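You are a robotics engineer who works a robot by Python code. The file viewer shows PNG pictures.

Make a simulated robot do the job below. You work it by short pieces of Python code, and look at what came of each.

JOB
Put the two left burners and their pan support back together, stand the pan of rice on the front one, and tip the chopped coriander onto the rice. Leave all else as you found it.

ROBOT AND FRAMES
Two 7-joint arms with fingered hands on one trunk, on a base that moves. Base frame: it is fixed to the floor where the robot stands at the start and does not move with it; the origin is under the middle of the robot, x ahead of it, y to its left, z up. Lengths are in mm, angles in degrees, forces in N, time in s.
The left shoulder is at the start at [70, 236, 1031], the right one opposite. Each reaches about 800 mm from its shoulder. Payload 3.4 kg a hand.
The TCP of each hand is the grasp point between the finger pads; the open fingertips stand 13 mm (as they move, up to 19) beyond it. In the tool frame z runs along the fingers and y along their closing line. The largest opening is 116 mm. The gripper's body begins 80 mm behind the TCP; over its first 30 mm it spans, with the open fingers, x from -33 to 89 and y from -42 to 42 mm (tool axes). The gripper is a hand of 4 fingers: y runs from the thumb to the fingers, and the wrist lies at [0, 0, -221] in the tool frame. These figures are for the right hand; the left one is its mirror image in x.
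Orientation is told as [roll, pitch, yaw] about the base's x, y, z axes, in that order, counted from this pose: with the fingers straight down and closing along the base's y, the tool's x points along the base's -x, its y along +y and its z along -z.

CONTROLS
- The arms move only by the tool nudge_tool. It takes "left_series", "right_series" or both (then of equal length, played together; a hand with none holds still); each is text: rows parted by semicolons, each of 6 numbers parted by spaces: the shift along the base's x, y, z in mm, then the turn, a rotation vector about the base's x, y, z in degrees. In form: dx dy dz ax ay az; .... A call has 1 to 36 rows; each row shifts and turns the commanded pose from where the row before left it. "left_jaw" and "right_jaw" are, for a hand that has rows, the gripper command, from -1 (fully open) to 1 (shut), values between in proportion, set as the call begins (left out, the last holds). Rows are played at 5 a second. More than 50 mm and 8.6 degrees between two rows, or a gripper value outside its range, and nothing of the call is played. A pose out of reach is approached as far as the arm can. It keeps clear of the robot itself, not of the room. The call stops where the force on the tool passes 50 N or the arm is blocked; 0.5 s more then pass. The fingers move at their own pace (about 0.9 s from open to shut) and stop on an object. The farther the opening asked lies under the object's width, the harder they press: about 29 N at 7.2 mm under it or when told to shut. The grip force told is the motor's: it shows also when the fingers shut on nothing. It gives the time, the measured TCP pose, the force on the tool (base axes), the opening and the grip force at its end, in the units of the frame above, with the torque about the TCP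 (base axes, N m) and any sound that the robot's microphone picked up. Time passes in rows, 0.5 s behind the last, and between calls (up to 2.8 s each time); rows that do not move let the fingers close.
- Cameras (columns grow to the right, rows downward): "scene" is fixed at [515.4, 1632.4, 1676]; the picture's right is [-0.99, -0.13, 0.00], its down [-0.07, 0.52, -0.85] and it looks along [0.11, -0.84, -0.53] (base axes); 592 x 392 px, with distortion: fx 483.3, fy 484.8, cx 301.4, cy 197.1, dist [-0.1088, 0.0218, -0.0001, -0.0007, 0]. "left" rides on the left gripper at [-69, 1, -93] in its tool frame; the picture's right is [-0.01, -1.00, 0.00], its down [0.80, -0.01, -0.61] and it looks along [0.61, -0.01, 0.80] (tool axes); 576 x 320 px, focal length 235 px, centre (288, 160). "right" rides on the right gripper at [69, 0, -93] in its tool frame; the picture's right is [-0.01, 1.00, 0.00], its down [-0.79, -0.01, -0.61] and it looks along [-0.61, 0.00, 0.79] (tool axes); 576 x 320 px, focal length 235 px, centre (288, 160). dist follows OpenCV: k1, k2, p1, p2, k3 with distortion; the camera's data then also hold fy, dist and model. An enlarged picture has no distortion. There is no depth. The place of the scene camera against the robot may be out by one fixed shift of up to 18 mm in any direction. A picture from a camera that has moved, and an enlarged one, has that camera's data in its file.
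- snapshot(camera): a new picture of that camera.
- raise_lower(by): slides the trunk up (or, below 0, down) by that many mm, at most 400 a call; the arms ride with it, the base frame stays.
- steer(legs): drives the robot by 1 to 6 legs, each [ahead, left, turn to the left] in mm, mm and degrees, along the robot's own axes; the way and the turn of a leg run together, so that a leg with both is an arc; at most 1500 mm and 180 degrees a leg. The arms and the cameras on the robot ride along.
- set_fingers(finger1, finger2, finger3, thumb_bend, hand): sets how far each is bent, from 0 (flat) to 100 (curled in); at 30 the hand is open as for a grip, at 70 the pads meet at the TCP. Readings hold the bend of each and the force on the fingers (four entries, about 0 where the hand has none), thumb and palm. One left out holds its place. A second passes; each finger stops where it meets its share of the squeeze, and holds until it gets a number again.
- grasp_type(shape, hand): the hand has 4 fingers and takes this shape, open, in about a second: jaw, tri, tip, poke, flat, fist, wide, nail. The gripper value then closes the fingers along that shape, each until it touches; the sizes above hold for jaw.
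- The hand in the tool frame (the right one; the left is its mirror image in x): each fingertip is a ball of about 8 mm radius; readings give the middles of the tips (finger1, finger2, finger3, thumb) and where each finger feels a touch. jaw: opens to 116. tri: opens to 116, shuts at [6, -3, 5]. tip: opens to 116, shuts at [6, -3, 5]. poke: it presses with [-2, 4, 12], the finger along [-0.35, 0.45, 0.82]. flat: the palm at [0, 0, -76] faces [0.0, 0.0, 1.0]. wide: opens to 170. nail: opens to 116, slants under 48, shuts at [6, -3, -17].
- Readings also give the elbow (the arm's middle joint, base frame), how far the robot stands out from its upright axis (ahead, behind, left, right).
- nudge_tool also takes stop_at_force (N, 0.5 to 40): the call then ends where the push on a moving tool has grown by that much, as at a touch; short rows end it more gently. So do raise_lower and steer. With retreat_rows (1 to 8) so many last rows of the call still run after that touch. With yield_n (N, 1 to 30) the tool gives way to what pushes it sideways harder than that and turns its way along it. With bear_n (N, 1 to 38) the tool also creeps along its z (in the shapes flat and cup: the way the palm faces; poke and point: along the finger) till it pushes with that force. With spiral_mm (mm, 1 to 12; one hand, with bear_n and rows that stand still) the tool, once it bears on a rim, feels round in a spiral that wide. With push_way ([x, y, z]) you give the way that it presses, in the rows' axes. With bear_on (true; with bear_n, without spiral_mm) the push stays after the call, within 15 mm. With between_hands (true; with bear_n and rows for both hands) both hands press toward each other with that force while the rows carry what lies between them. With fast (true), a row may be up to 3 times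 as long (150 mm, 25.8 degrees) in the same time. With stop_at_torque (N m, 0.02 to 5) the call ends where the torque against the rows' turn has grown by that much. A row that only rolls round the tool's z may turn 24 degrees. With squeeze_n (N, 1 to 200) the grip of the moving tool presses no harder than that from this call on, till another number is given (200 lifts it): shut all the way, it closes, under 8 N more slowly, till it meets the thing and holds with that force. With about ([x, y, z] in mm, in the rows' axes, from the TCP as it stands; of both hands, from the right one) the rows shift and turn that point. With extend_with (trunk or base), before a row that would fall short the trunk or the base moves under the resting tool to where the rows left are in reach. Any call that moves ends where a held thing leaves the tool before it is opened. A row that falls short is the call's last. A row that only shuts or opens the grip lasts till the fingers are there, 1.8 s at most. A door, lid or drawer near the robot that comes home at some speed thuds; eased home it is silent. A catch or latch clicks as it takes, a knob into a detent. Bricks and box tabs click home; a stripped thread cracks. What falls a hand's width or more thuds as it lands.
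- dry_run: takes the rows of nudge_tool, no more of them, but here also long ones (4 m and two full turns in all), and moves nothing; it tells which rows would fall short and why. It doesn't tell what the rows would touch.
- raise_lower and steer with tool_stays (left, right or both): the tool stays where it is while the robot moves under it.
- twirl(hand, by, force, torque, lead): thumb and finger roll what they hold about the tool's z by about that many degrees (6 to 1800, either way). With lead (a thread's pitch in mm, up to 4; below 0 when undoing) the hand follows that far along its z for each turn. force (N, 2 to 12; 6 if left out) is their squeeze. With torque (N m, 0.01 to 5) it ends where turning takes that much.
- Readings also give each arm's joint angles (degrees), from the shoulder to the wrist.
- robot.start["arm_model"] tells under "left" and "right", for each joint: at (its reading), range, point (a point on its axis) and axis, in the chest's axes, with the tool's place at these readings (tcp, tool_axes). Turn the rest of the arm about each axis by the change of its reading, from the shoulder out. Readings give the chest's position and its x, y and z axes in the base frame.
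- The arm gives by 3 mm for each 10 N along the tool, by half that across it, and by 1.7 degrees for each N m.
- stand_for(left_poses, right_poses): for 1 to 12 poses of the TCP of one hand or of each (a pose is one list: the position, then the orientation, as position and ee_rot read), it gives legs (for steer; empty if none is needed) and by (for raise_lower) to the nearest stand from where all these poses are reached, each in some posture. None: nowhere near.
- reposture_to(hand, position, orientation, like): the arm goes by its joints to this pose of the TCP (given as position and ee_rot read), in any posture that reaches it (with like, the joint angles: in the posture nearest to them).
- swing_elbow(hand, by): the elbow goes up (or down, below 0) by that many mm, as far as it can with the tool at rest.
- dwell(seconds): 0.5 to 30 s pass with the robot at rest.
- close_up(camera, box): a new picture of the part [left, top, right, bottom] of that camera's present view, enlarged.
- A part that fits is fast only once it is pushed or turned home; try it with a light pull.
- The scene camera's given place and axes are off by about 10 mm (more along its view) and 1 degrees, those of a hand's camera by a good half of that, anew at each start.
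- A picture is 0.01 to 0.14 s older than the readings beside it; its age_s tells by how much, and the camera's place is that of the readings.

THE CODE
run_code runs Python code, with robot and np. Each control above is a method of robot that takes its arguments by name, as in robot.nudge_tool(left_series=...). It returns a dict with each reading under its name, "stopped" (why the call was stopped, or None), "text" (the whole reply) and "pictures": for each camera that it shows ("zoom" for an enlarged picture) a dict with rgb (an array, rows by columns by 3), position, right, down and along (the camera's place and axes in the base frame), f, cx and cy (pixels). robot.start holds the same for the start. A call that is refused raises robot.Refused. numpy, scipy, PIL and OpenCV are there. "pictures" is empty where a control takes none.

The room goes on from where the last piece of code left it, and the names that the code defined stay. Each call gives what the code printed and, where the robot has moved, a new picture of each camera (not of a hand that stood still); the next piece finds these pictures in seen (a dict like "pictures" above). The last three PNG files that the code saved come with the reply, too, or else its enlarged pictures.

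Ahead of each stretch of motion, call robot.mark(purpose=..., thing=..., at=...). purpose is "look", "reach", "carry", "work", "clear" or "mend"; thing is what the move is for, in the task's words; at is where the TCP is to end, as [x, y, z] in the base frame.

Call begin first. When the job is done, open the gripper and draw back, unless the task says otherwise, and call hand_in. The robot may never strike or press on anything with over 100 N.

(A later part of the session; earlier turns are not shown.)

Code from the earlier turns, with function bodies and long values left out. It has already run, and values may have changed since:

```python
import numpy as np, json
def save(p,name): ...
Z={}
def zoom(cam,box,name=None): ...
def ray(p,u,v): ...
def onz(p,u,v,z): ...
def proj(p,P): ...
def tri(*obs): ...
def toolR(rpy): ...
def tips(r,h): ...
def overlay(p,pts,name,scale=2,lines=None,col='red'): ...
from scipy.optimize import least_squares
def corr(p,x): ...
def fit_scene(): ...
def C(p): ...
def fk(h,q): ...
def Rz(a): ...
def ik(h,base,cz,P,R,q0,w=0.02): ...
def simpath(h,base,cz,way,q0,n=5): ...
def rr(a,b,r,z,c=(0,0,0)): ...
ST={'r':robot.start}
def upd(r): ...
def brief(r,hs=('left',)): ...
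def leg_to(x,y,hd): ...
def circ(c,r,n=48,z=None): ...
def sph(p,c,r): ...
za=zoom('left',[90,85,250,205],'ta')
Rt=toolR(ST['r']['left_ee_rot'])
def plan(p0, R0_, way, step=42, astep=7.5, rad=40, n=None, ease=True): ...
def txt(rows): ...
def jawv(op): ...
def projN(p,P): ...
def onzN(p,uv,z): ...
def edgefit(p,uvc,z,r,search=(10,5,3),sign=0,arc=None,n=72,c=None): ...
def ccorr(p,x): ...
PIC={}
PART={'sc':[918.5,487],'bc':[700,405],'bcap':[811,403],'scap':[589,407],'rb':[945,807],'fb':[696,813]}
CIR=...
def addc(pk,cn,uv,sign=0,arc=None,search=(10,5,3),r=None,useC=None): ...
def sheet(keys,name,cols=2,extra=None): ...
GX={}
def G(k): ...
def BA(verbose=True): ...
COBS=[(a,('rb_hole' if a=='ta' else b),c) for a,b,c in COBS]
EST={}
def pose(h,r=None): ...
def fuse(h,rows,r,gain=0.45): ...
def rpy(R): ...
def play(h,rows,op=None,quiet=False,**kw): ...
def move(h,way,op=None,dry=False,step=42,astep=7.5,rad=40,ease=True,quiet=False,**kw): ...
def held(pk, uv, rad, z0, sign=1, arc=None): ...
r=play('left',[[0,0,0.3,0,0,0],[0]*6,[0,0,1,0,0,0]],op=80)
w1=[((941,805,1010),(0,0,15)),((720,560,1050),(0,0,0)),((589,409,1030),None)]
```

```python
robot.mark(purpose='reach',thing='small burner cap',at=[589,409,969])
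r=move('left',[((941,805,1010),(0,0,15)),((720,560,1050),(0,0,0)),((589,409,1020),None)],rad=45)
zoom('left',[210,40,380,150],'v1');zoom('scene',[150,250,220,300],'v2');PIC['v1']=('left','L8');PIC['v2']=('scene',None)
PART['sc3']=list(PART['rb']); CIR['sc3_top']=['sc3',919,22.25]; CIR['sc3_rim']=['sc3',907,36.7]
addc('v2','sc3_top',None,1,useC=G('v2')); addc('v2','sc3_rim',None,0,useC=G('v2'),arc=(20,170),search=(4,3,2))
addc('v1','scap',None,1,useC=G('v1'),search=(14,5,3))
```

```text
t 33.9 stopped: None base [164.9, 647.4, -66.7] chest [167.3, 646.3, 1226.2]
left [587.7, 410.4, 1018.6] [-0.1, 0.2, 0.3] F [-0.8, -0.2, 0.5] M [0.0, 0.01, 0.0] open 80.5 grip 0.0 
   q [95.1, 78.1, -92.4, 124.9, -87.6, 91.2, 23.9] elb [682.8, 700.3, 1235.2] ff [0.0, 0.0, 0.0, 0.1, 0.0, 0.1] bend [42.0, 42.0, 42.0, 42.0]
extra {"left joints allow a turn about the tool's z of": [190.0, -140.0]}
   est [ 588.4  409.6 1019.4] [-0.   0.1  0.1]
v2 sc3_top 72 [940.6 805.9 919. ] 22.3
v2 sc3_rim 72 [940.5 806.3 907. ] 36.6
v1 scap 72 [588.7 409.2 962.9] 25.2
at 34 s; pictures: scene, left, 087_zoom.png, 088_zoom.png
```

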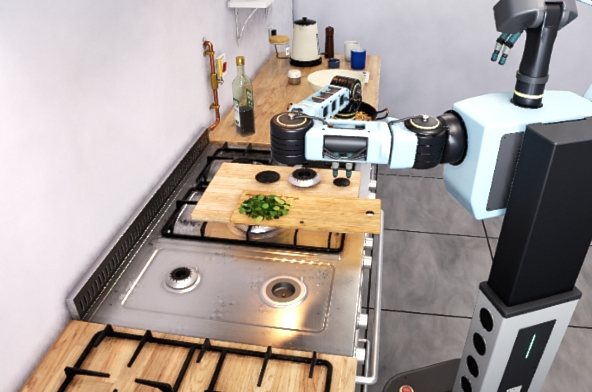

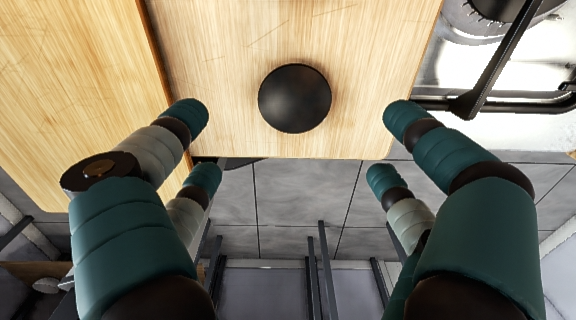

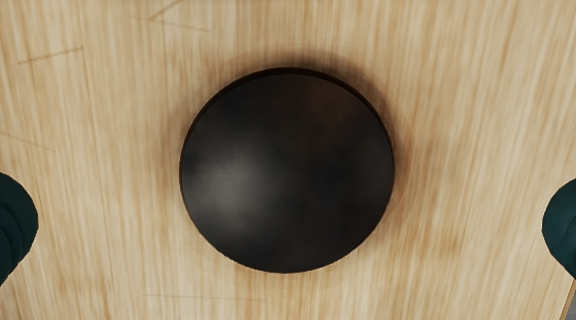

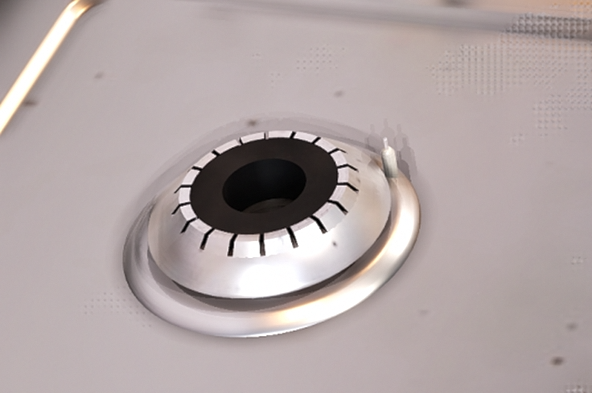

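```python
r=move('left',[((589.2,408.6,976),(0,0,0))],op=58,step=20,quiet=True)
r=play('left',[[0,0,-3,0,0,0]]*4,stop_at_force=3); print(r.get('left_touch'),r['left_fingertips'])
zoom('left',[180,70,410,220],'v3');zoom('scene',[315,160,375,200],'v4');PIC['v3']=('left','L9')
pts,c,r_=edgefit(G('v3'),None,962.5,25.4,c=PART['scap'],sign=1,search=(14,5,3)); print(c,r_,c-r['left_position'])
```

```text
t 36.5 stopped: stopped in row 4 (left hand): the force on the tool changed by as much as was asked; the commanded pose now lies on the row's line, as far along as the tool got base [164.9, 647.4, -66.7] chest [167.4, 646.1, 1226.1]
left [587.1, 409.3, 970.5] [-0.1, 0.2, 0.3] F [-0.3, -0.6, 0.9] M [0.01, 0.0, 0.0] open 57.5 grip 0.0 
   q [89.1, 77.6, -95.5, 124.4, -93.7, 84.6, 24.0] elb [686.4, 701.5, 1222.7] ff [0.0, 0.0, 0.1, 0.0, 0.0, 0.0] bend [50.0, 50.0, 50.0, 50.0]
extra {"left joints allow a turn about the tool's z of": [190.0, -140.0], 'stopped in row 4 (left hand)': "the force on the tool changed by as much as was asked; the commanded pose now lies on the row's line, as far along as the tool got"}
   est [587.1 409.3 970.5] [-0.1  0.2  0.3]
None [[-19.1, 37.5, 5.1], [19.0, 36.6, 3.2], [19.0, -37.2, 5.3], [-17.3, -36.9, 4.2]]
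[588.  409.8 962.5] 25.493524690685486 [ 0.9  0.5 -8. ]
at 36 s; pictures: scene, left, 092_zoom.png, 093_zoom.png
```

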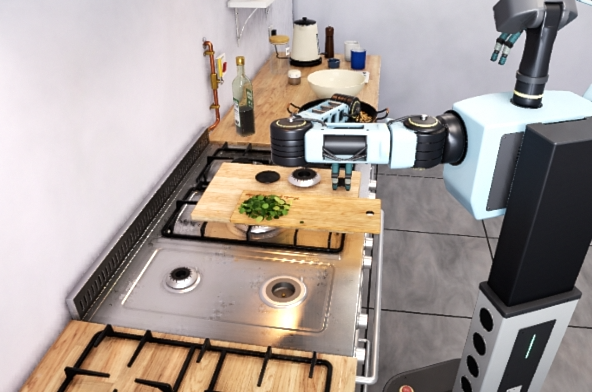

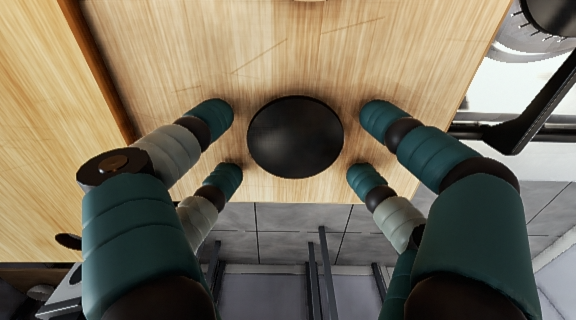

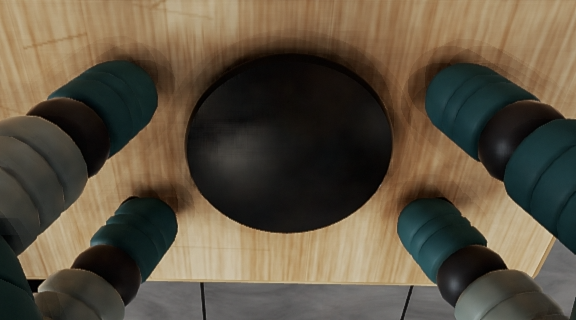

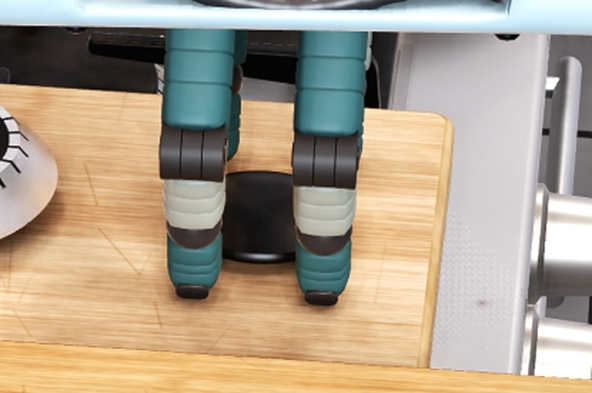

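```python
r=play('left',[[0.5,0.2,0,0,0,0],[0]*6,[0]*6,[0]*6,[0]*6],op=0,squeeze_n=6,bear_n=4); print(r['left_fingertips'])
zoom('left',[180,70,410,220],'v3');zoom('scene',[315,160,375,200],'v4')
```

```text
t 38.9 stopped: None base [164.9, 647.4, -66.7] chest [166.9, 646.5, 1226.2]
left [587.6, 410.0, 970.0] [-0.1, 0.1, 0.3] F [0.5, -0.4, 4.1] M [0.04, -0.02, -0.01] open 34.1 grip 6.7 
   q [89.0, 77.8, -95.5, 124.4, -93.7, 84.6, 23.8] elb [686.4, 701.5, 1222.7] ff [6.6, 6.0, 5.7, 0.0, 5.5, 0.0] bend [58.0, 58.0, 60.0, 59.0]
extra {'left_mean force': [0.56, 0.32, 3.7], 'left_touch': [[-16.3, 22.5, 7.0], [15.3, 21.7, 6.5], [15.0, -18.9, 6.2], [-15.6, -19.0, 5.5]], 'right_mean force': [0.22, 0.06, -0.15], "left joints allow a turn about the tool's z of": [190.0, -140.0]}
   est [587.6 409.7 970.3] [-0.1  0.2  0.3]
[[-19.0, 25.5, 4.7], [19.6, 25.5, 3.4], [18.7, -22.9, 3.9], [-20.0, -24.5, 3.9]]
at 39 s; pictures: scene, left, 096_zoom.png, 097_zoom.png
```

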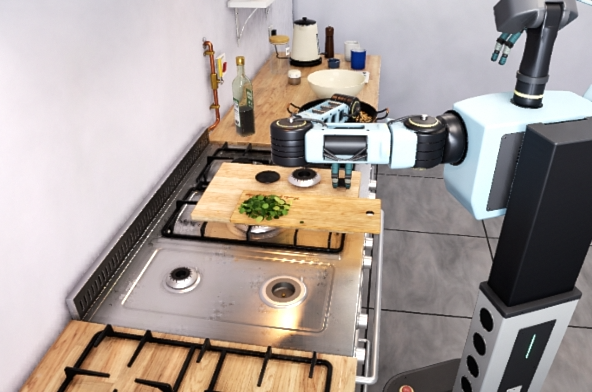

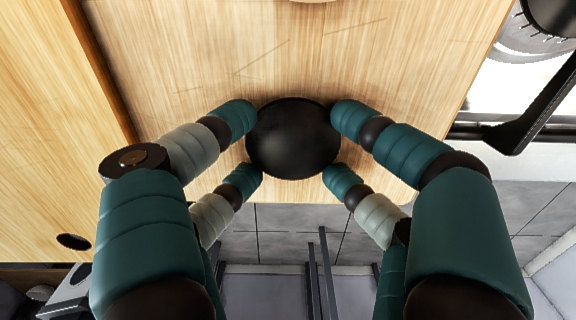

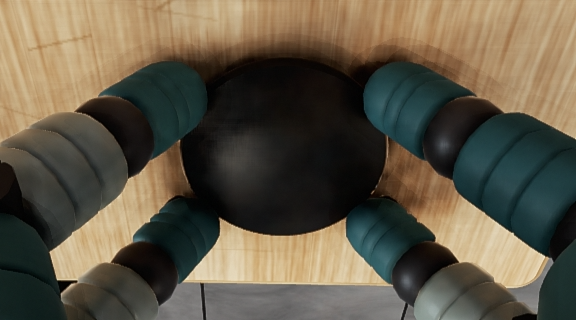

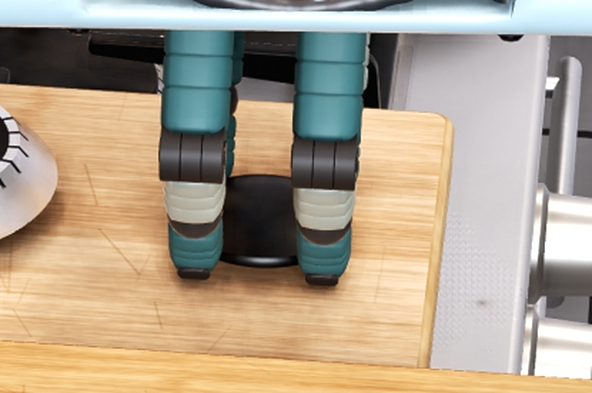

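```python
robot.mark(purpose='carry',thing='small burner cap',at=[940,806,930])
r=play('left',[[0,0,3,0,0,0],[0,0,5,0,0,0],[0,0,7,0,0,0]]); print(r['left_fingertips'])
zoom('left',[180,70,410,220],'v3');zoom('scene',[315,155,375,195],'v4')
```

```text
t 39.9 stopped: None base [164.9, 647.4, -66.7] chest [167.2, 646.2, 1226.2]
left [588.9, 410.9, 985.1] [-0.2, 0.1, 0.3] F [0.9, -0.2, 0.0] M [0.01, 0.01, -0.03] open 33.8 grip 5.8 
   q [90.3, 78.2, -93.9, 124.7, -92.0, 86.7, 23.6] elb [683.5, 702.7, 1222.1] ff [5.0, 5.2, 4.8, 0.1, 5.1, 0.0] bend [58.0, 58.0, 60.0, 59.0]
extra {'left_touch': [[-15.1, 20.8, 5.1], [14.9, 20.7, 6.2], [15.3, -17.9, 5.0], [-14.9, -18.6, 5.1]], "left joints allow a turn about the tool's z of": [190.0, -140.0]}
   est [588.2 410.3 985.2] [-0.1  0.1  0.3]
[[-19.0, 25.5, 4.7], [19.6, 25.5, 3.4], [18.7, -22.9, 3.9], [-20.0, -24.5, 3.9]]
at 40 s; pictures: scene, left, 100_zoom.png, 101_zoom.png
```

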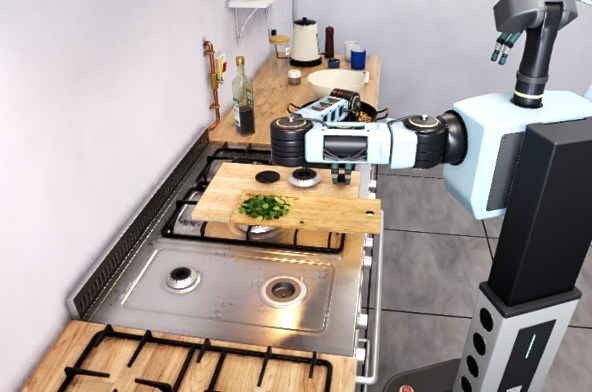

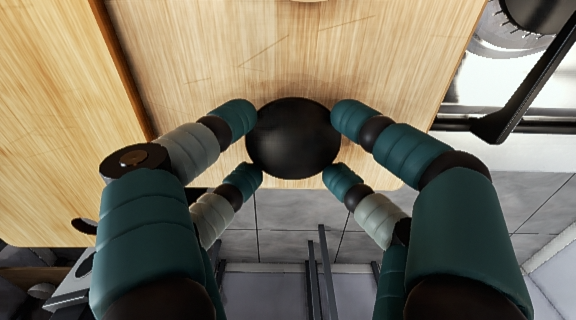

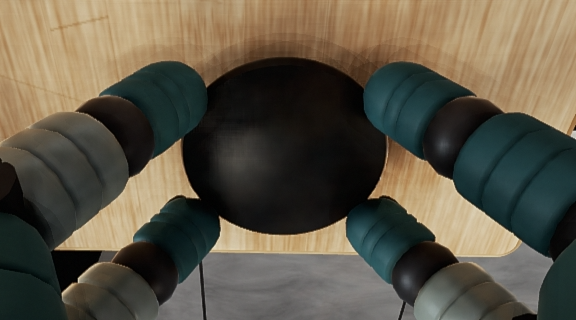

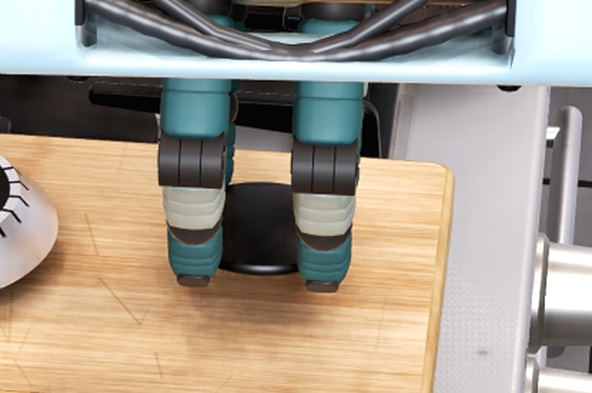

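```python
w=[((592,415,1012),(0,0,0)),((700,620,1012),(0,0,5)),((860,735,1000),(0,0,15)),((922,793,985),(0,0,20))]
d=move('left',w,dry=True,step=36,rad=60)
if 'every row' in d['text']:
    r=move('left',w,step=36,rad=60)
    zoom('left',[190,10,400,190],'w1');PIC['w1']=('left','L10')
```

```text
17 every row is in reach
left fingertips at the last pose, as now bent (base frame): [[931.0, 824.0, 980.0], [896.0, 811.0, 980.0], [912.0, 765.0, 980.0], [948.0, 777.0, 980.0]]
t 42.8 stopped: stopped in row 13 (left hand): the held thing left the tool; the commanded pose is now the measured one base [164.9, 647.5, -66.7] chest [165.7, 646.5, 1223.2]
left [795.2, 687.5, 1003.6] [0.1, 0.4, 10.4] F [-0.6, -0.9, 0.5] M [0.02, -0.05, 0.0] open 14.3 grip 0.0 
   q [90.4, 126.0, -89.6, 107.9, -89.7, 91.0, -30.9] elb [574.3, 896.7, 1221.3] ff [0.0, 0.1, 0.0, 0.1, 0.0, 0.0] bend [65.0, 65.0, 66.0, 65.0]
extra {"left joints allow a turn about the tool's z of": [140.0, -200.0], 'stopped in row 13 (left hand)': 'the held thing left the tool; the commanded pose is now the measured one'}
   est [ 795.2  687.5 1003.6] [ 0.1  0.4 10.4]
at 43 s; pictures: scene, left, 105_zoom.png
```

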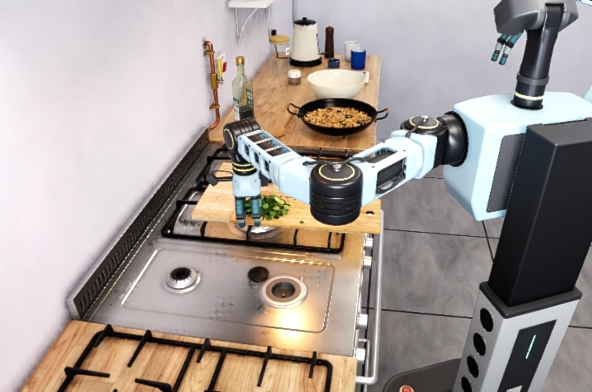

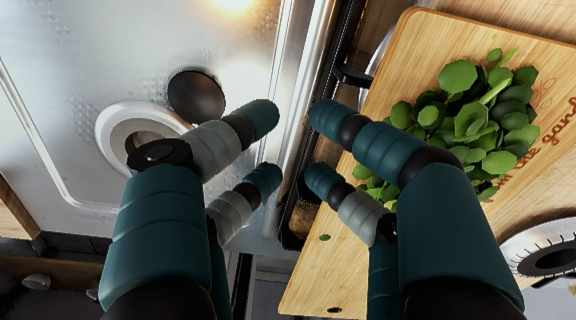

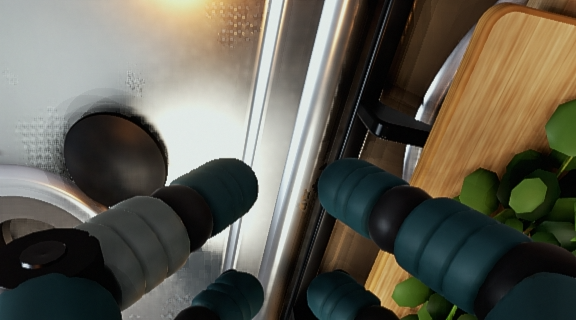

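```python
print(ST['r']['text'][-300:])
zoom('scene',[230,250,300,300],'x1');zoom('left',[140,55,260,135],'x2');zoom('scene',[205,150,290,240],'x3');PIC['x1']=('scene',None);PIC['x2']=('left','L10')
```

```text
g: [164.9, 647.5, -66.7]
stands out: [406.0, 263.0, 691.0, 478.0]
chest position: [165.7, 646.5, 1223.2]
chest axes: [[0.3941, -0.9191, -0.0009], [0.9191, 0.3941, -0.0003], [0.0007, -0.0007, 1.0]]
stopped in row 13 (left hand): the held thing left the tool; the commanded pose is now the measured one
at 43 s; pictures: 107_zoom.png, 108_zoom.png, 109_zoom.png
```

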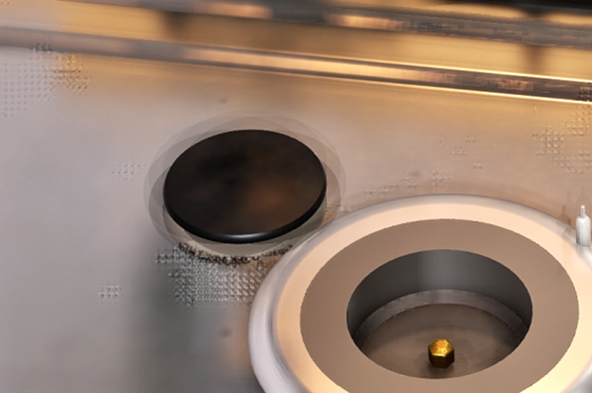

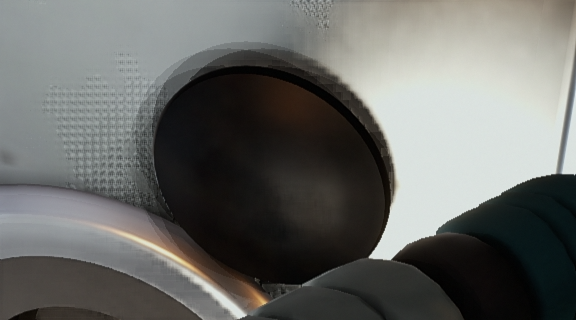

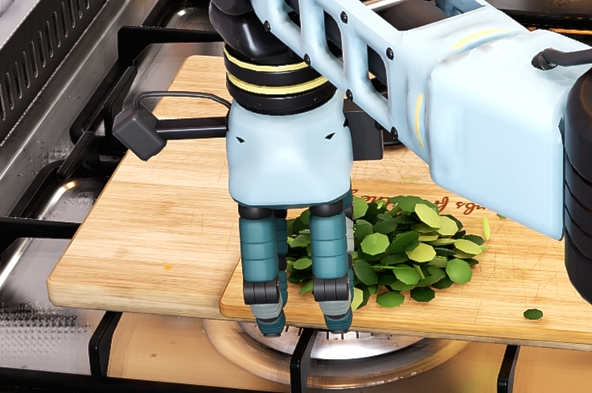

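```python
PART['scap2']=[753,757]; CIR['scap2']=['scap2',906,25.6]
addc('x1','scap2',(245,186),1,useC=G('x1')); addc('x2','scap2',(272,176),1,useC=G('x2'),arc=(-110,130))
addc('x1','fb_ring',None,1,useC=G('x1'),arc=(-170,60)); 
zoom('left',[80,85,200,185],'x4');PIC['x4']=('left','L10');addc('x4','fb_ring',None,1,useC=G('x4'),arc=(-30,110),search=(8,4,2))
BA()
c=np.array(PART['scap2']); d=np.array(PART['fb'])-c; print(c,np.linalg.norm(d),np.degrees(np.arctan2(d[1],d[0])))
w=[((c[0]+8,c[1]-10,985),(0,0,-30)),((c[0],c[1],945),(0,0,-42)),((c[0],c[1],912),None),((c[0],c[1],945),None),((940.5,806.5,945),None),((940.5,806.5,928),None)]
move('left',w,dry=True)
```

```text
x1 scap2 61 [761.4 766.4 906. ] 25.8
x2 scap2 62 [766.8 763.1 906. ] 25.3
x1 fb_ring 71 [693.  811.9 904.1] 41.1
x4 fb_ring 72 [692.1 811.1 904.1] 41.2
cost 125.94477217870585 {'scene': [-13.5, -8.79, 12.46, -0.66, -0.56, 0.31], 'left': [-3.7, 3.0, -1.27, -0.15, 0.17, 0.12], 'right': [0.99, -3.4, 0.04, 0.47, 0.12, -0.17]}
{'L0': [0.0, -0.08, -0.02, -0.0, 0.0, -0.01], 'L1': [-0.62, -3.75, 0.67, -0.04, -0.01, 0.04], 'L10': [0.2, 2.49, 0.36, -0.07, -0.15, 1.31], 'L2': [0.5, -0.08, 0.38, 0.14, 0.03, -0.02], 'L3': [-1.26, 0.25, -0.51, -0.01, -0.03, -0.0], 'L4': [0.2, -0.24, 0.14, -0.01, 0.04, -0.16], 'L5': [0.07, 0.13, -0.14, 0.02, 0.07, -0.03], 'L7': [-0.0, -0.0, 0.0, -0.0, -0.0, 0.0], 'L8': [0.17, 0.14, -3.19, -0.0, 0.01, 0.0], 'L9': [0.0, -0.0, -0.0, 0.0, -0.0, 0.0], 'R0': [0.04, -0.1, 0.0, 0.01, 0.0, -0.01]}
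{'sc': [915.7, 486.7], 'bc': [698.8, 406.7], 'bcap': [808.4, 404.4], 'scap': [589.2, 408.7], 'rb': [940.7, 806.8], 'fb': [693.1, 811.6], 'sc2': [919.3, 480.6], 'sc3': [938.5, 810.7], 'scap2': [763.3, 763.1]}
{'sc_top': [980.5, 22.2], 'sc_hole': [980.3, 12.6], 'sc_rim': [968.1, 36.7], 'bc_top': [980.4, 34.1], 'bc_hole': [979.0, 18.0], 'bc_rim': [968.1, 48.7], 'bcap': [962.6, 37.7], 'scap': [962.8, 25.8], 'rb_ring': [903.9, 29.1], 'rb_hole': [903.9, 18.5], 'fb_ring': [904.0, 41.0], 'fb_hole': [904.0, 27.3], 'sc2_top': [980.7, 22.4], 'sc2_rim': [968.1, 36.6], 'sc3_top': [923.5, 22.1], 'sc3_rim': [911.2, 36.5], 'scap2': [902.7, 26.1]}
{'nh': [451.5, -73.8, 995.1], 'fh': [822.0, -77.5, 995.8], 'led': [133.4, -121.7, 242.1], 'hc': [859.7, 493.1, 965.0], 'hole': [504.7, 565.9, 967.0], 'bbc': [537.9, 330.2, 957.1], 'spot': [905.6, 594.8, 958.6]}
[763.3 763.1] 85.3388180124524 145.33740523354228
15 every row is in reach
left fingertips at the last pose, as now bent (base frame): [[962.0, 800.0, 924.0], [934.0, 826.0, 925.0], [920.0, 811.0, 924.0], [949.0, 785.0, 924.0]]
at 43 s; pictures: scene, left, 110_zoom.png
```

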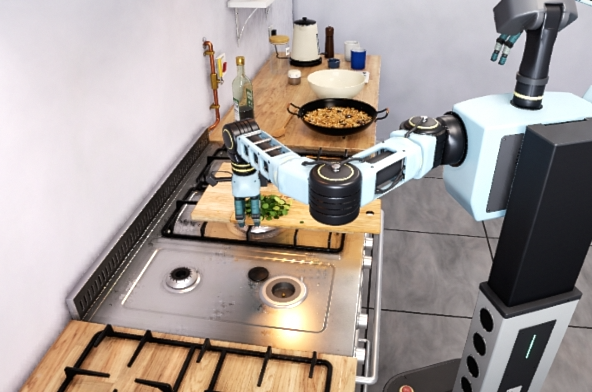

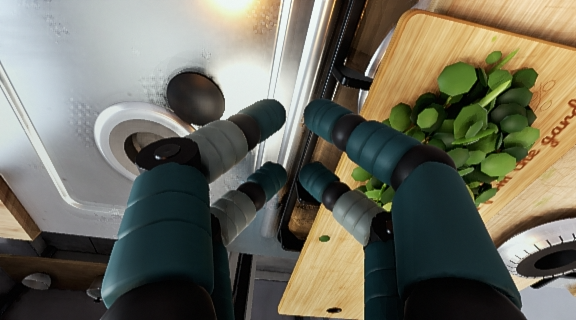

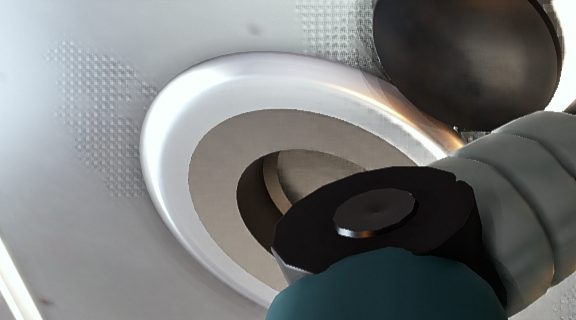

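```python
COBS=[o for o in COBS if o[0] not in ('x2','v1','v2')]; PIC['x2']=('left','L10'); GX['L10']=np.zeros(6); GX['L8']=np.zeros(6)
s=robot.snapshot(camera='left'); print(s.keys(), s['text'])
zoom('left',[140,55,260,135],'x2'); print(Z['x2']['position'],Z['x4']['position'],Z['w1']['position'])
CIR['scap2']=['scap2',906,25.6]
addc('x2','scap2',(268,180),1,useC=G('x2'),arc=(-110,130))
BA()
CIR['sc3_top'][1]=919.5; PART['sc3']=[940.6,806.5]
p=Z['x2']; A=np.array([p['right'],p['down'],p['along']]).T
CAMT=np.array([Rt.T@za['right'],Rt.T@za['down'],Rt.T@za['along']]).T; CAMP=Rt.T@(za['position']-np.array(P1and0:=[486.1,243.1,1354.7]))
Rn=A@CAMT.T; print('tool from cam',p['position']-Rn@np.array([-69,1,-93]),rpy(Rn),EST['left'][0],rpy(EST['left'][1]))
```

```text
dict_keys(['stopped', 'text', 'taken', 'pictures']) taken
[ 864.2  698.6 1096.2] [ 864.2  698.6 1096.2] [ 861.9  698.5 1096.3]
x2 scap2 69 [762.5 763.5 906. ] 25.1
cost 97.1184886532057 {'scene': [-13.18, -8.62, 12.49, -0.65, -0.57, 0.27], 'left': [-3.8, 2.67, -1.16, -0.14, 0.21, 0.06], 'right': [1.01, -3.23, 0.06, 0.46, 0.12, -0.17]}
{'L0': [0.01, -0.03, -0.01, -0.02, 0.0, -0.0], 'L1': [-0.57, -3.4, 0.5, -0.03, -0.03, 0.08], 'L10': [0.14, -0.19, -0.68, 0.04, 0.0, 0.0], 'L2': [0.49, 0.2, 0.36, 0.1, 0.01, 0.02], 'L3': [-1.29, 0.63, -0.49, -0.03, -0.03, -0.0], 'L4': [0.42, -0.01, 0.06, -0.03, 0.01, -0.12], 'L5': [0.1, 0.46, 0.08, -0.01, 0.04, -0.0], 'L7': [0.0, 0.0, -0.0, 0.0, -0.0, 0.0], 'L8': [-0.0, 0.0, 0.0, -0.0, -0.0, -0.0], 'L9': [0.0, 0.0, -0.0, -0.0, 0.0, -0.0], 'R0': [0.04, -0.1, 0.0, 0.01, 0.0, -0.01]}
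{'sc': [915.5, 486.7], 'bc': [698.7, 406.6], 'bcap': [808.3, 404.4], 'scap': [589.1, 408.6], 'rb': [940.4, 806.8], 'fb': [692.9, 811.5], 'sc2': [919.2, 480.4], 'sc3': [938.5, 810.7], 'scap2': [761.9, 764.2]}
{'sc_top': [980.5, 22.2], 'sc_hole': [980.2, 12.6], 'sc_rim': [968.1, 36.7], 'bc_top': [980.4, 34.1], 'bc_hole': [979.0, 18.0], 'bc_rim': [968.1, 48.7], 'bcap': [962.6, 37.7], 'scap': [962.8, 25.9], 'rb_ring': [903.8, 29.1], 'rb_hole': [903.8, 18.5], 'fb_ring': [903.9, 41.0], 'fb_hole': [903.9, 27.3], 'sc2_top': [980.5, 22.4], 'sc2_rim': [967.9, 36.6], 'sc3_top': [923.5, 22.1], 'sc3_rim': [911.2, 36.5], 'scap2': [903.9, 25.7]}
{'nh': [451.8, -73.7, 995.2], 'fh': [822.1, -77.5, 996.0], 'led': [133.4, -122.1, 242.4], 'hc': [859.6, 493.1, 965.0], 'hole': [504.5, 565.7, 967.0], 'bbc': [537.8, 330.1, 957.3], 'spot': [905.4, 594.9, 958.5]}
tool from cam [ 795.6  684.8 1004. ] [-0.2  0.6 10.3] [ 795.2  687.5 1003.6] [ 0.1  0.4 10.4]
at 43 s; pictures: 114_zoom.png
```

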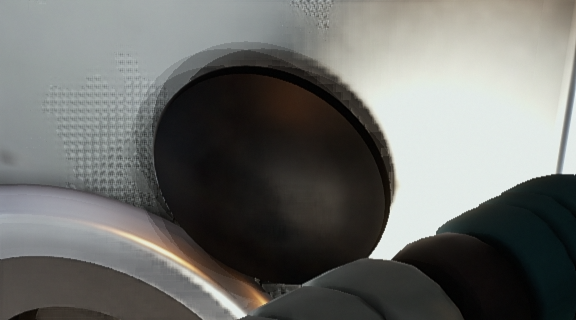

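```python
robot.mark(purpose='mend',thing='small burner cap',at=[762,764,911])
EST['left']=(np.array([795.8,686.5,1003.8]),toolR([0,0.4,10.35]))
r=move('left',[((768,755,985),(0,0,-22)),((762,764.2,950),(0,0,-35)),((762,764.2,921),None)],op=56,step=28,rad=20)
zoom('left',[180,60,410,220],'y1');PIC['y1']=('left','L11')
pts,c,r_=edgefit(G('y1'),None,904,25.5,c=PART['scap2'],sign=1,search=(14,5,3)); print(c,r_,c-r['left_position'])
```

```text
t 45.6 stopped: None base [164.9, 647.4, -66.7] chest [166.0, 647.0, 1222.9]
left [760.7, 764.8, 921.7] [-0.2, 0.2, -35.0] F [0.3, 0.2, 0.2] M [-0.02, 0.0, -0.01] open 56.0 grip 0.2 
   q [92.3, 140.3, -104.8, 112.0, -96.6, 78.5, -85.6] elb [513.1, 929.5, 1205.0] ff [0.1, 0.1, 0.1, 0.0, 0.0, 0.1] bend [51.0, 51.0, 51.0, 51.0]
extra {"left joints allow a turn about the tool's z of": [80.0, -260.0]}
   est [761.4 764.5 921.3] [ -0.1   0.1 -35. ]
[764.  765.2 904. ] 26.489884132859416 [  3.3   0.4 -17.7]
at 46 s; pictures: scene, left, 116_zoom.png
```

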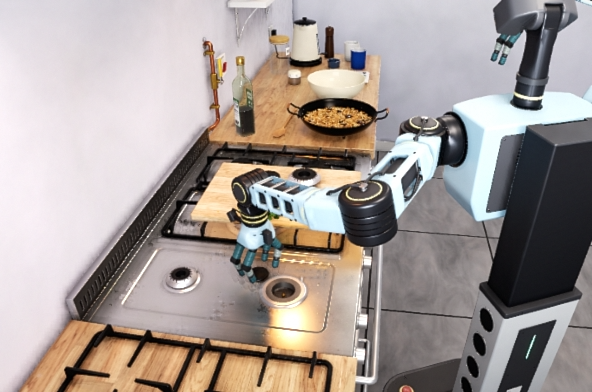

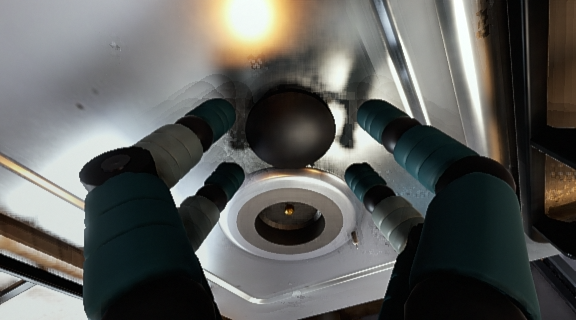

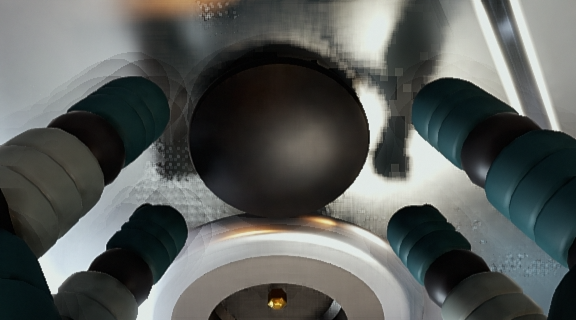

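```python
X=onzN(G('y1'),np.array([(189,135),(370,135),(281,64),(279,216)],float),905.5); print(X, (X[0]+X[1])/2,(X[2]+X[3])/2)
r=play('left',[[1.7,1.6,-4,0,0,0]]+[[0,0,-3,0,0,0]]*4,stop_at_force=3,quiet=True); print(r['left_position'],r['stopped'])
r=play('left',[[0]*6]*6,op=0,squeeze_n=4,bear_n=3); print(r['left_fingertips'])
zoom('left',[210,80,380,200],'y2')
r=play('left',[[0]*6]*4,bear_n=18); print(r['left_fingertips'])
zoom('left',[210,80,380,200],'y3');zoom('scene',[230,245,300,295],'y4')
```

```text
[[779.3 783.1 905.5]
 [751.8 742.9 905.5]
 [781.7 751.7 905.5]
 [742.2 778.9 905.5]] [765.6 763.  905.5] [762.  765.3 905.5]
[762.6, 763.3, 910.7] stopped in row 5 (left hand): the force on the tool changed by as much as was asked; the commanded pose now lies on the row's line, as far along as the tool got
t 49.6 stopped: None base [164.9, 647.4, -66.7] chest [164.8, 648.0, 1223.0]
left [760.6, 764.4, 911.9] [0.0, 0.1, -34.8] F [0.8, 1.1, 3.6] M [0.05, -0.01, 0.0] open 34.3 grip 3.7 
   q [91.9, 139.6, -106.7, 111.1, -97.1, 76.3, -85.6] elb [515.3, 930.6, 1205.6] ff [5.1, 5.4, 3.5, 0.0, 3.8, 0.0] bend [58.0, 58.0, 59.0, 58.0]
extra {'left_mean force': [0.28, 0.55, 2.57], 'left_touch': [[-15.8, 22.7, 7.9], [16.5, 22.5, 8.2], [15.0, -20.0, 6.1], [-16.4, -19.3, 5.1]], 'right_mean force': [0.05, -0.17, -0.05], "left joints allow a turn about the tool's z of": [80.0, -260.0]}
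   est [761.7 763.8 911.2] [ -0.1   0.2 -34.9]
[[-19.3, 25.6, 4.4], [18.8, 26.4, 4.2], [19.9, -24.2, 3.7], [-19.1, -23.4, 4.5]]
t 50.6 stopped: None base [164.9, 647.4, -66.7] chest [163.1, 646.0, 1223.4]
left [760.3, 764.1, 911.6] [0.2, -0.1, -34.8] F [2.8, 1.4, 17.8] M [0.1, 0.02, -0.02] open 35.3 grip 3.9 
   q [91.8, 139.3, -106.9, 110.7, -97.1, 75.9, -85.6] elb [515.7, 931.2, 1208.5] ff [6.7, 9.3, 7.5, 0.0, 6.3, 0.0] bend [58.0, 58.0, 59.0, 58.0]
extra {'left_mean force': [1.47, 1.02, 11.96], 'left_touch': [[-17.2, 25.5, 8.7], [17.4, 24.6, 10.5], [16.6, -22.7, 9.5], [-16.7, -21.0, 7.9]], 'right_mean force': [-0.17, 0.32, -0.22], "left joints allow a turn about the tool's z of": [80.0, -260.0]}
   est [761.1 763.9 911.4] [  0.    0.  -34.9]
[[-19.3, 25.6, 4.4], [18.1, 25.8, 4.0], [19.9, -24.2, 3.7], [-19.1, -23.4, 4.5]]
at 51 s; pictures: scene, left, 120_zoom.png, 122_zoom.png, 123_zoom.png
```

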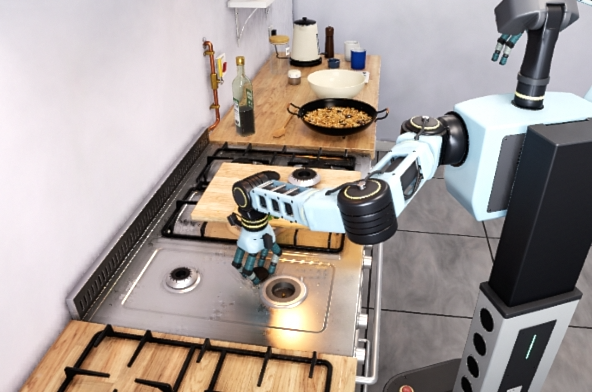

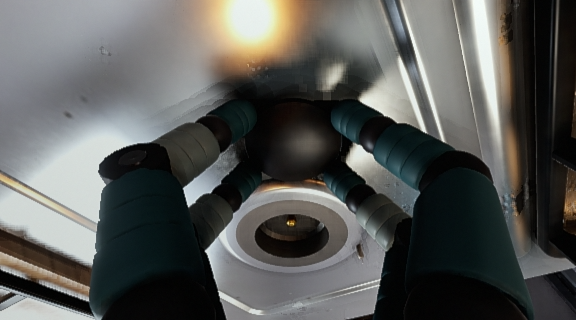

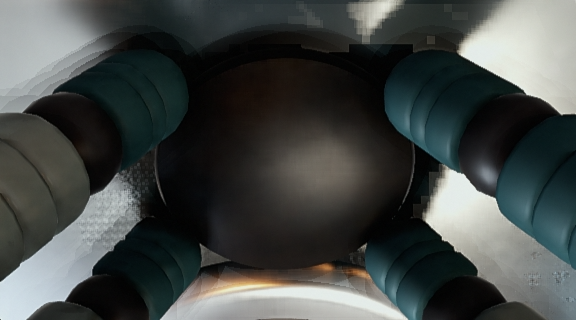

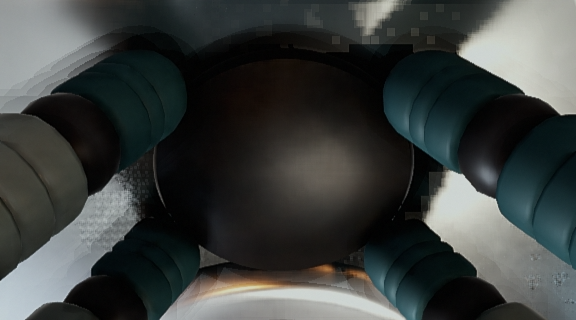

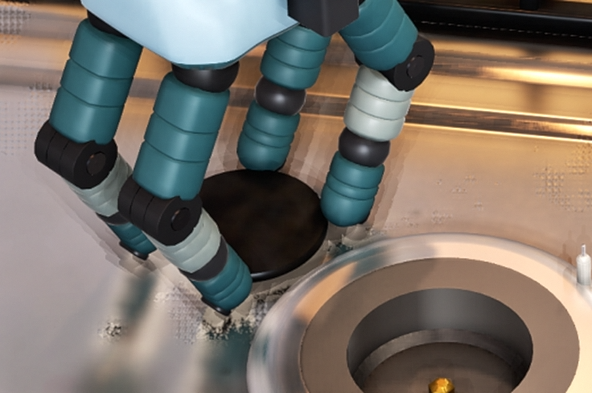

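```python
robot.mark(purpose='carry',thing='small burner cap',at=[940,806,929])
p,R=pose('left'); tx,ty=p[0]+178.4,p[1]+42.3
rows=np.vstack([[[0,0,6,0,0,0]],plan(p+[0,0,6],R,[((p[0]+3,p[1]+1,945),(0,0,-35)),((tx,ty,944),None)],step=32,rad=22)]); print(len(rows))
r=play('left',rows,squeeze_n=2.5); print(r['left_fingertips'])
zoom('left',[190,50,400,200],'y5');zoom('scene',[150,240,220,300],'y6');PIC['y5']=('left','L12');PIC['y6']=('scene',None)
overlay(G('y6'),[],'o1.png',lines=[circ(PART['sc3']+[936.5],25.7),circ(PART['sc3']+[919.5],22.25)])
overlay(G('y5'),[],'o2.png',lines=[circ(PART['sc3']+[936.5],25.7),circ(PART['sc3']+[919.5],22.25),circ(PART['sc3']+[907.3],36.7)])
```

```text
9
t 53.0 stopped: None base [164.9, 647.4, -66.7] chest [165.9, 646.8, 1221.6]
left [937.5, 807.7, 935.6] [-0.3, 0.3, -34.9] F [-0.6, -0.9, 2.5] M [0.02, 0.07, 0.04] open 30.0 grip 2.9 
   q [95.7, 105.8, -107.6, 48.3, -82.9, 80.3, -116.1] elb [639.4, 824.4, 1205.4] ff [0.0, 0.8, 1.7, 0.0, 0.6, 0.1] bend [61.0, 61.0, 61.0, 60.0]
extra {'left_touch': [None, [17.0, 20.0, 10.5], [17.2, -21.0, 10.8], [-15.7, -18.2, 9.7]], "left joints allow a turn about the tool's z of": [50.0, -290.0]}
   est [937.5 807.7 935.6] [ -0.3   0.3 -34.9]
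[[-18.8, 21.8, 3.9], [18.6, 22.1, 4.3], [18.7, -21.6, 4.2], [-17.6, -20.9, 3.8]]
at 53 s; pictures: scene, left, o1.png, o2.png
```

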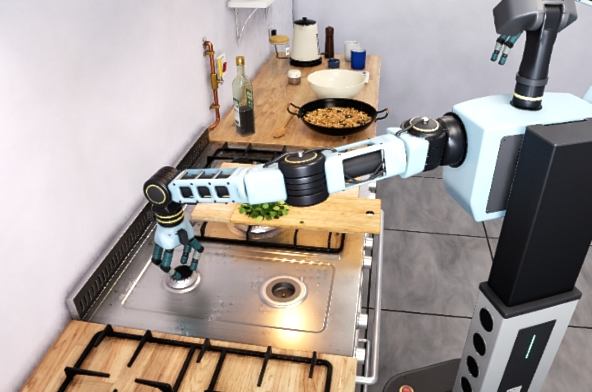

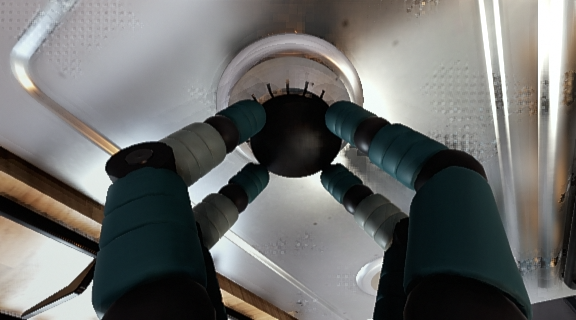

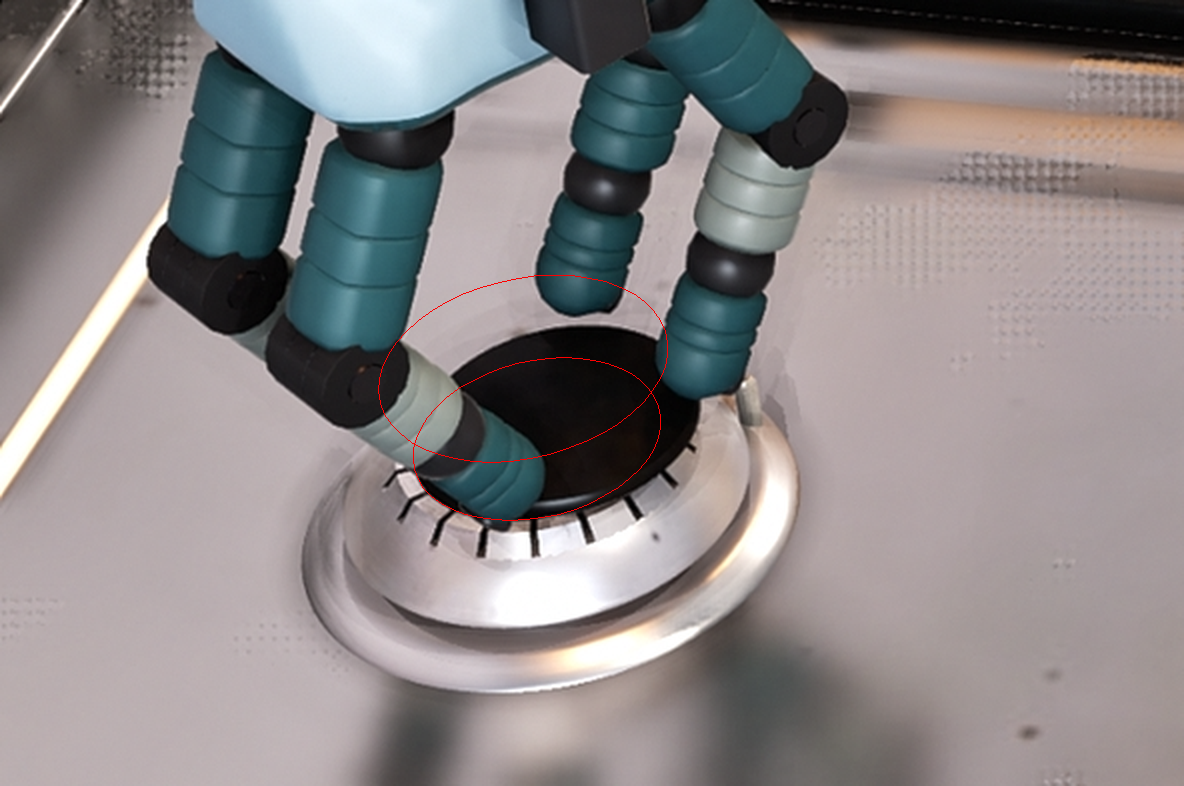

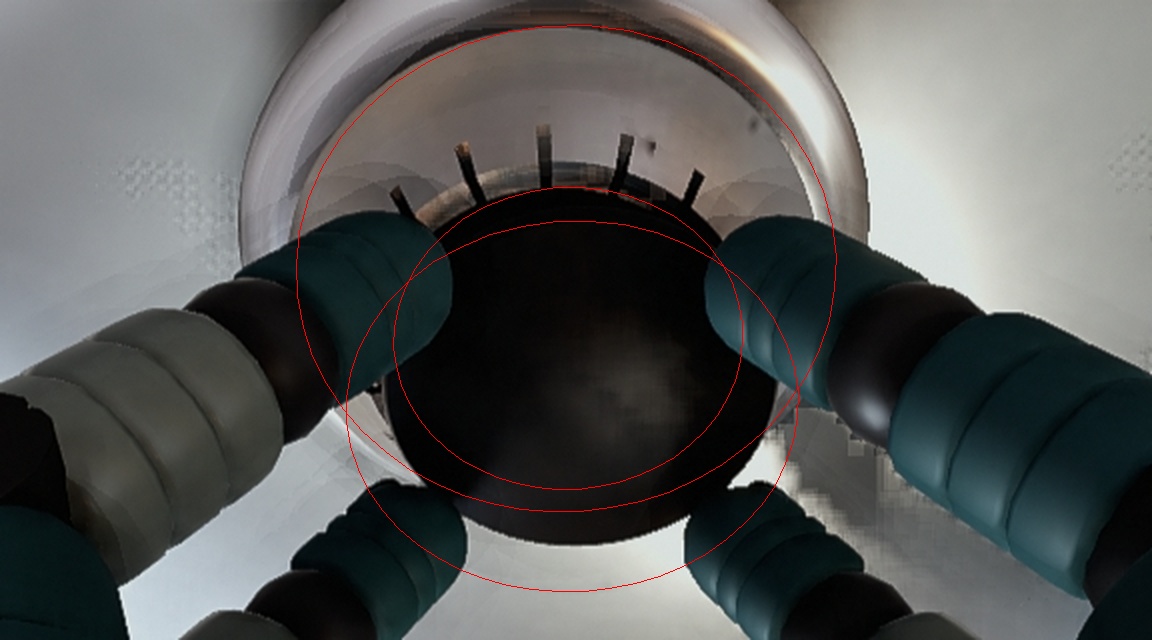

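```python
zoom('scene',[158,255,208,290],'y7');zoom('left',[230,70,360,190],'y8');PIC['y7']=('scene',None);PIC['y8']=('left','L12')
def fitdisc(obs,r,x0,tilt=True):
    def res(x):
        n=np.array([x[3],x[4],1.]) if tilt else np.array([0,0,1.]); n/=np.linalg.norm(n); out=[]
        for p,pts in obs:
            for u,v in pts:
                o,d=ray(p,u,v); X=o+d*((x[:3]-o)@n)/(d@n); out.append(np.linalg.norm(X-x[:3])-r)
        return np.r_[out,x[3:]*2]
    s=least_squares(res,np.r_[x0,0,0]); return s.x[:3],np.degrees(s.x[3:]),np.abs(s.fun).max()
save(Z['y7'],'o1.png'); g=(255*(Z['y8']['rgb']/255.)**0.5).astype(np.uint8); save(g,'o2.png')
```

```text
at 53 s; pictures: o1.png, o2.png
```

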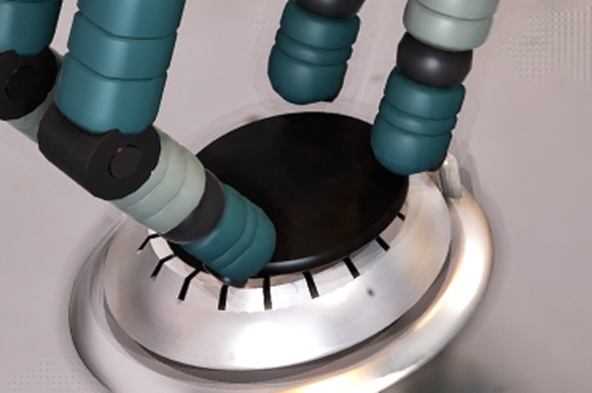

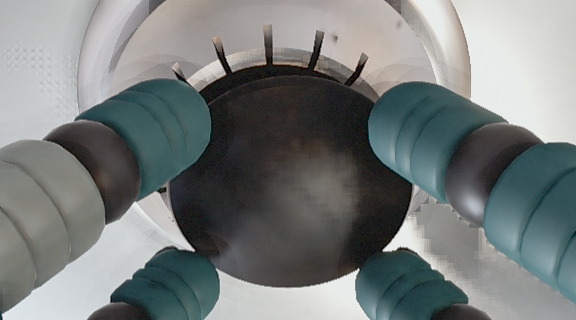

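```python
PART['sc3']=[940.6,806.5]; CIR['sc3_rim']=['sc3',907.3,36.7]; CIR['sc3_top']=['sc3',919.5,22.25]
addc('y5','sc3_rim',None,0,useC=G('y5'),arc=(-85,15),search=(8,4,2)); addc('y7','sc3_rim',None,-1,useC=G('y7'),arc=(30,160),search=(5,3,2))
CIR['rb_fl']=['rb',898.8,44.8]
addc('y5','rb_fl',None,0,useC=G('y5'),arc=(-110,40),search=(8,4,2)); addc('y6','rb_fl',None,0,useC=G('y6'),arc=(0,200),search=(5,3,2));addc('t1','rb_fl',None,0,useC=G('t1'),arc=(-110,110),search=(5,3,2))
BA(False); print(PART['sc3'],CIR['sc3_rim'],CIR['rb_fl'],GX['L12'])
top_s=[(320,112),(270,117),(230,131),(200,152),(365,122),(404,196),(380,228),(340,249),(295,260)]
top_h=[(290,82),(245,88),(335,87),(170,200),(180,232),(240,277),(293,287),(345,277),(400,232),(411,200)]
c,t,e=fitdisc([(G('y7'),top_s),(G('y8'),top_h)],25.3,[937,808,925]); print(c,t,e, 'offset',c[:2]-PART['sc3'])
print('hand in this frame',G('y8')['position']-Z['y8']['position'])
```

```text
y5 sc3_rim 72 [942.  807.6 907.3] 35.9
y7 sc3_rim 72 [940.4 806.5 907.3] 36.8
y5 rb_fl 37 [941.7 807.6 898.8] 44.8
y6 rb_fl 64 [941.2 806.6 898.8] 44.6
t1 rb_fl 36 [941.4 806.9 898.8] 44.5
[np.float64(940.7259226616105), np.float64(806.8402568897633)] ['sc3', np.float64(907.3457107034433), np.float64(36.50821884365785)] ['rb', np.float64(898.9608703425286), np.float64(44.76496802913006)] [ 0.6  0.3  0.1 -0.   0.   0. ]
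[935.9 805.3 924.9] [-1.7 -2.2] 1.2586092701535456 offset [-4.8 -1.5]
hand in this frame [0.4 2.9 2.6]
at 53 s; pictures: none, as the robot has not moved
```

```python
robot.mark(purpose='mend',thing='small burner cap',at=[941,808,930])
r=play('left',[[0,0,1.5,0,0,0],[2,0.5,0,0.1,-0.1,0],[1.5,0.4,-4,0,0,0],[0,0,-3,0,0,0]],op=52)
r=play('left',[[0]*6]*5,op=0,squeeze_n=3); print(r['left_fingertips'])
zoom('scene',[158,255,208,290],'y7b');zoom('left',[230,70,360,190],'y8b');PIC['y7b']=('scene',None);PIC['y8b']=('left','L13')
overlay(G('y7b'),[],'o1.png',lines=[circ(PART['sc3']+[923.2],25.4),circ(PART['sc3']+[907.3],36.6)]); save((255*(Z['y8b']['rgb']/255.)**0.5).astype(np.uint8),'o2.png')
```

```text
t 54.8 stopped: None base [164.9, 647.4, -66.7] chest [165.4, 647.4, 1222.8]
left [944.5, 807.9, 931.8] [-0.1, 0.2, -34.9] F [0.8, -0.7, 0.7] M [-0.02, -0.03, 0.01] open 51.8 grip 0.0 
   q [96.1, 103.9, -110.3, 45.1, -80.7, 78.9, -117.6] elb [645.0, 817.6, 1206.0] ff [0.0, 0.0, 0.0, 0.0, 0.0, 0.0] bend [52.0, 52.0, 52.0, 52.0]
extra {"left joints allow a turn about the tool's z of": [50.0, -290.0]}
   est [942.6 808.3 930.9] [ -0.1   0.2 -34.9]
t 56.6 stopped: None base [164.9, 647.4, -66.7] chest [165.0, 647.3, 1222.9]
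left [943.5, 809.1, 931.3] [-0.1, 0.2, -34.9] F [0.9, -0.2, 1.9] M [0.02, 0.05, 0.01] open 33.0 grip 3.5 
   q [95.9, 104.2, -109.9, 45.4, -81.0, 79.1, -117.5] elb [642.7, 818.6, 1210.4] ff [1.9, 2.5, 2.2, 0.1, 2.0, 0.0] bend [60.0, 59.0, 58.0, 59.0]
extra {'left_mean force': [0.01, 0.19, 0.79], 'left_touch': [[-15.2, 18.4, 7.7], [16.2, 20.5, 8.6], [15.1, -22.4, 9.2], [-15.2, -20.1, 7.9]], 'right_mean force': [0.09, 0.05, -0.24], "left joints allow a turn about the tool's z of": [50.0, -290.0]}
   est [943.  808.7 931.1] [ -0.1   0.2 -34.9]
[[-19.4, 20.9, 3.6], [19.2, 24.0, 4.6], [19.1, -25.7, 5.3], [-18.2, -24.1, 4.0]]
at 57 s; pictures: scene, left, o1.png, o2.png
```

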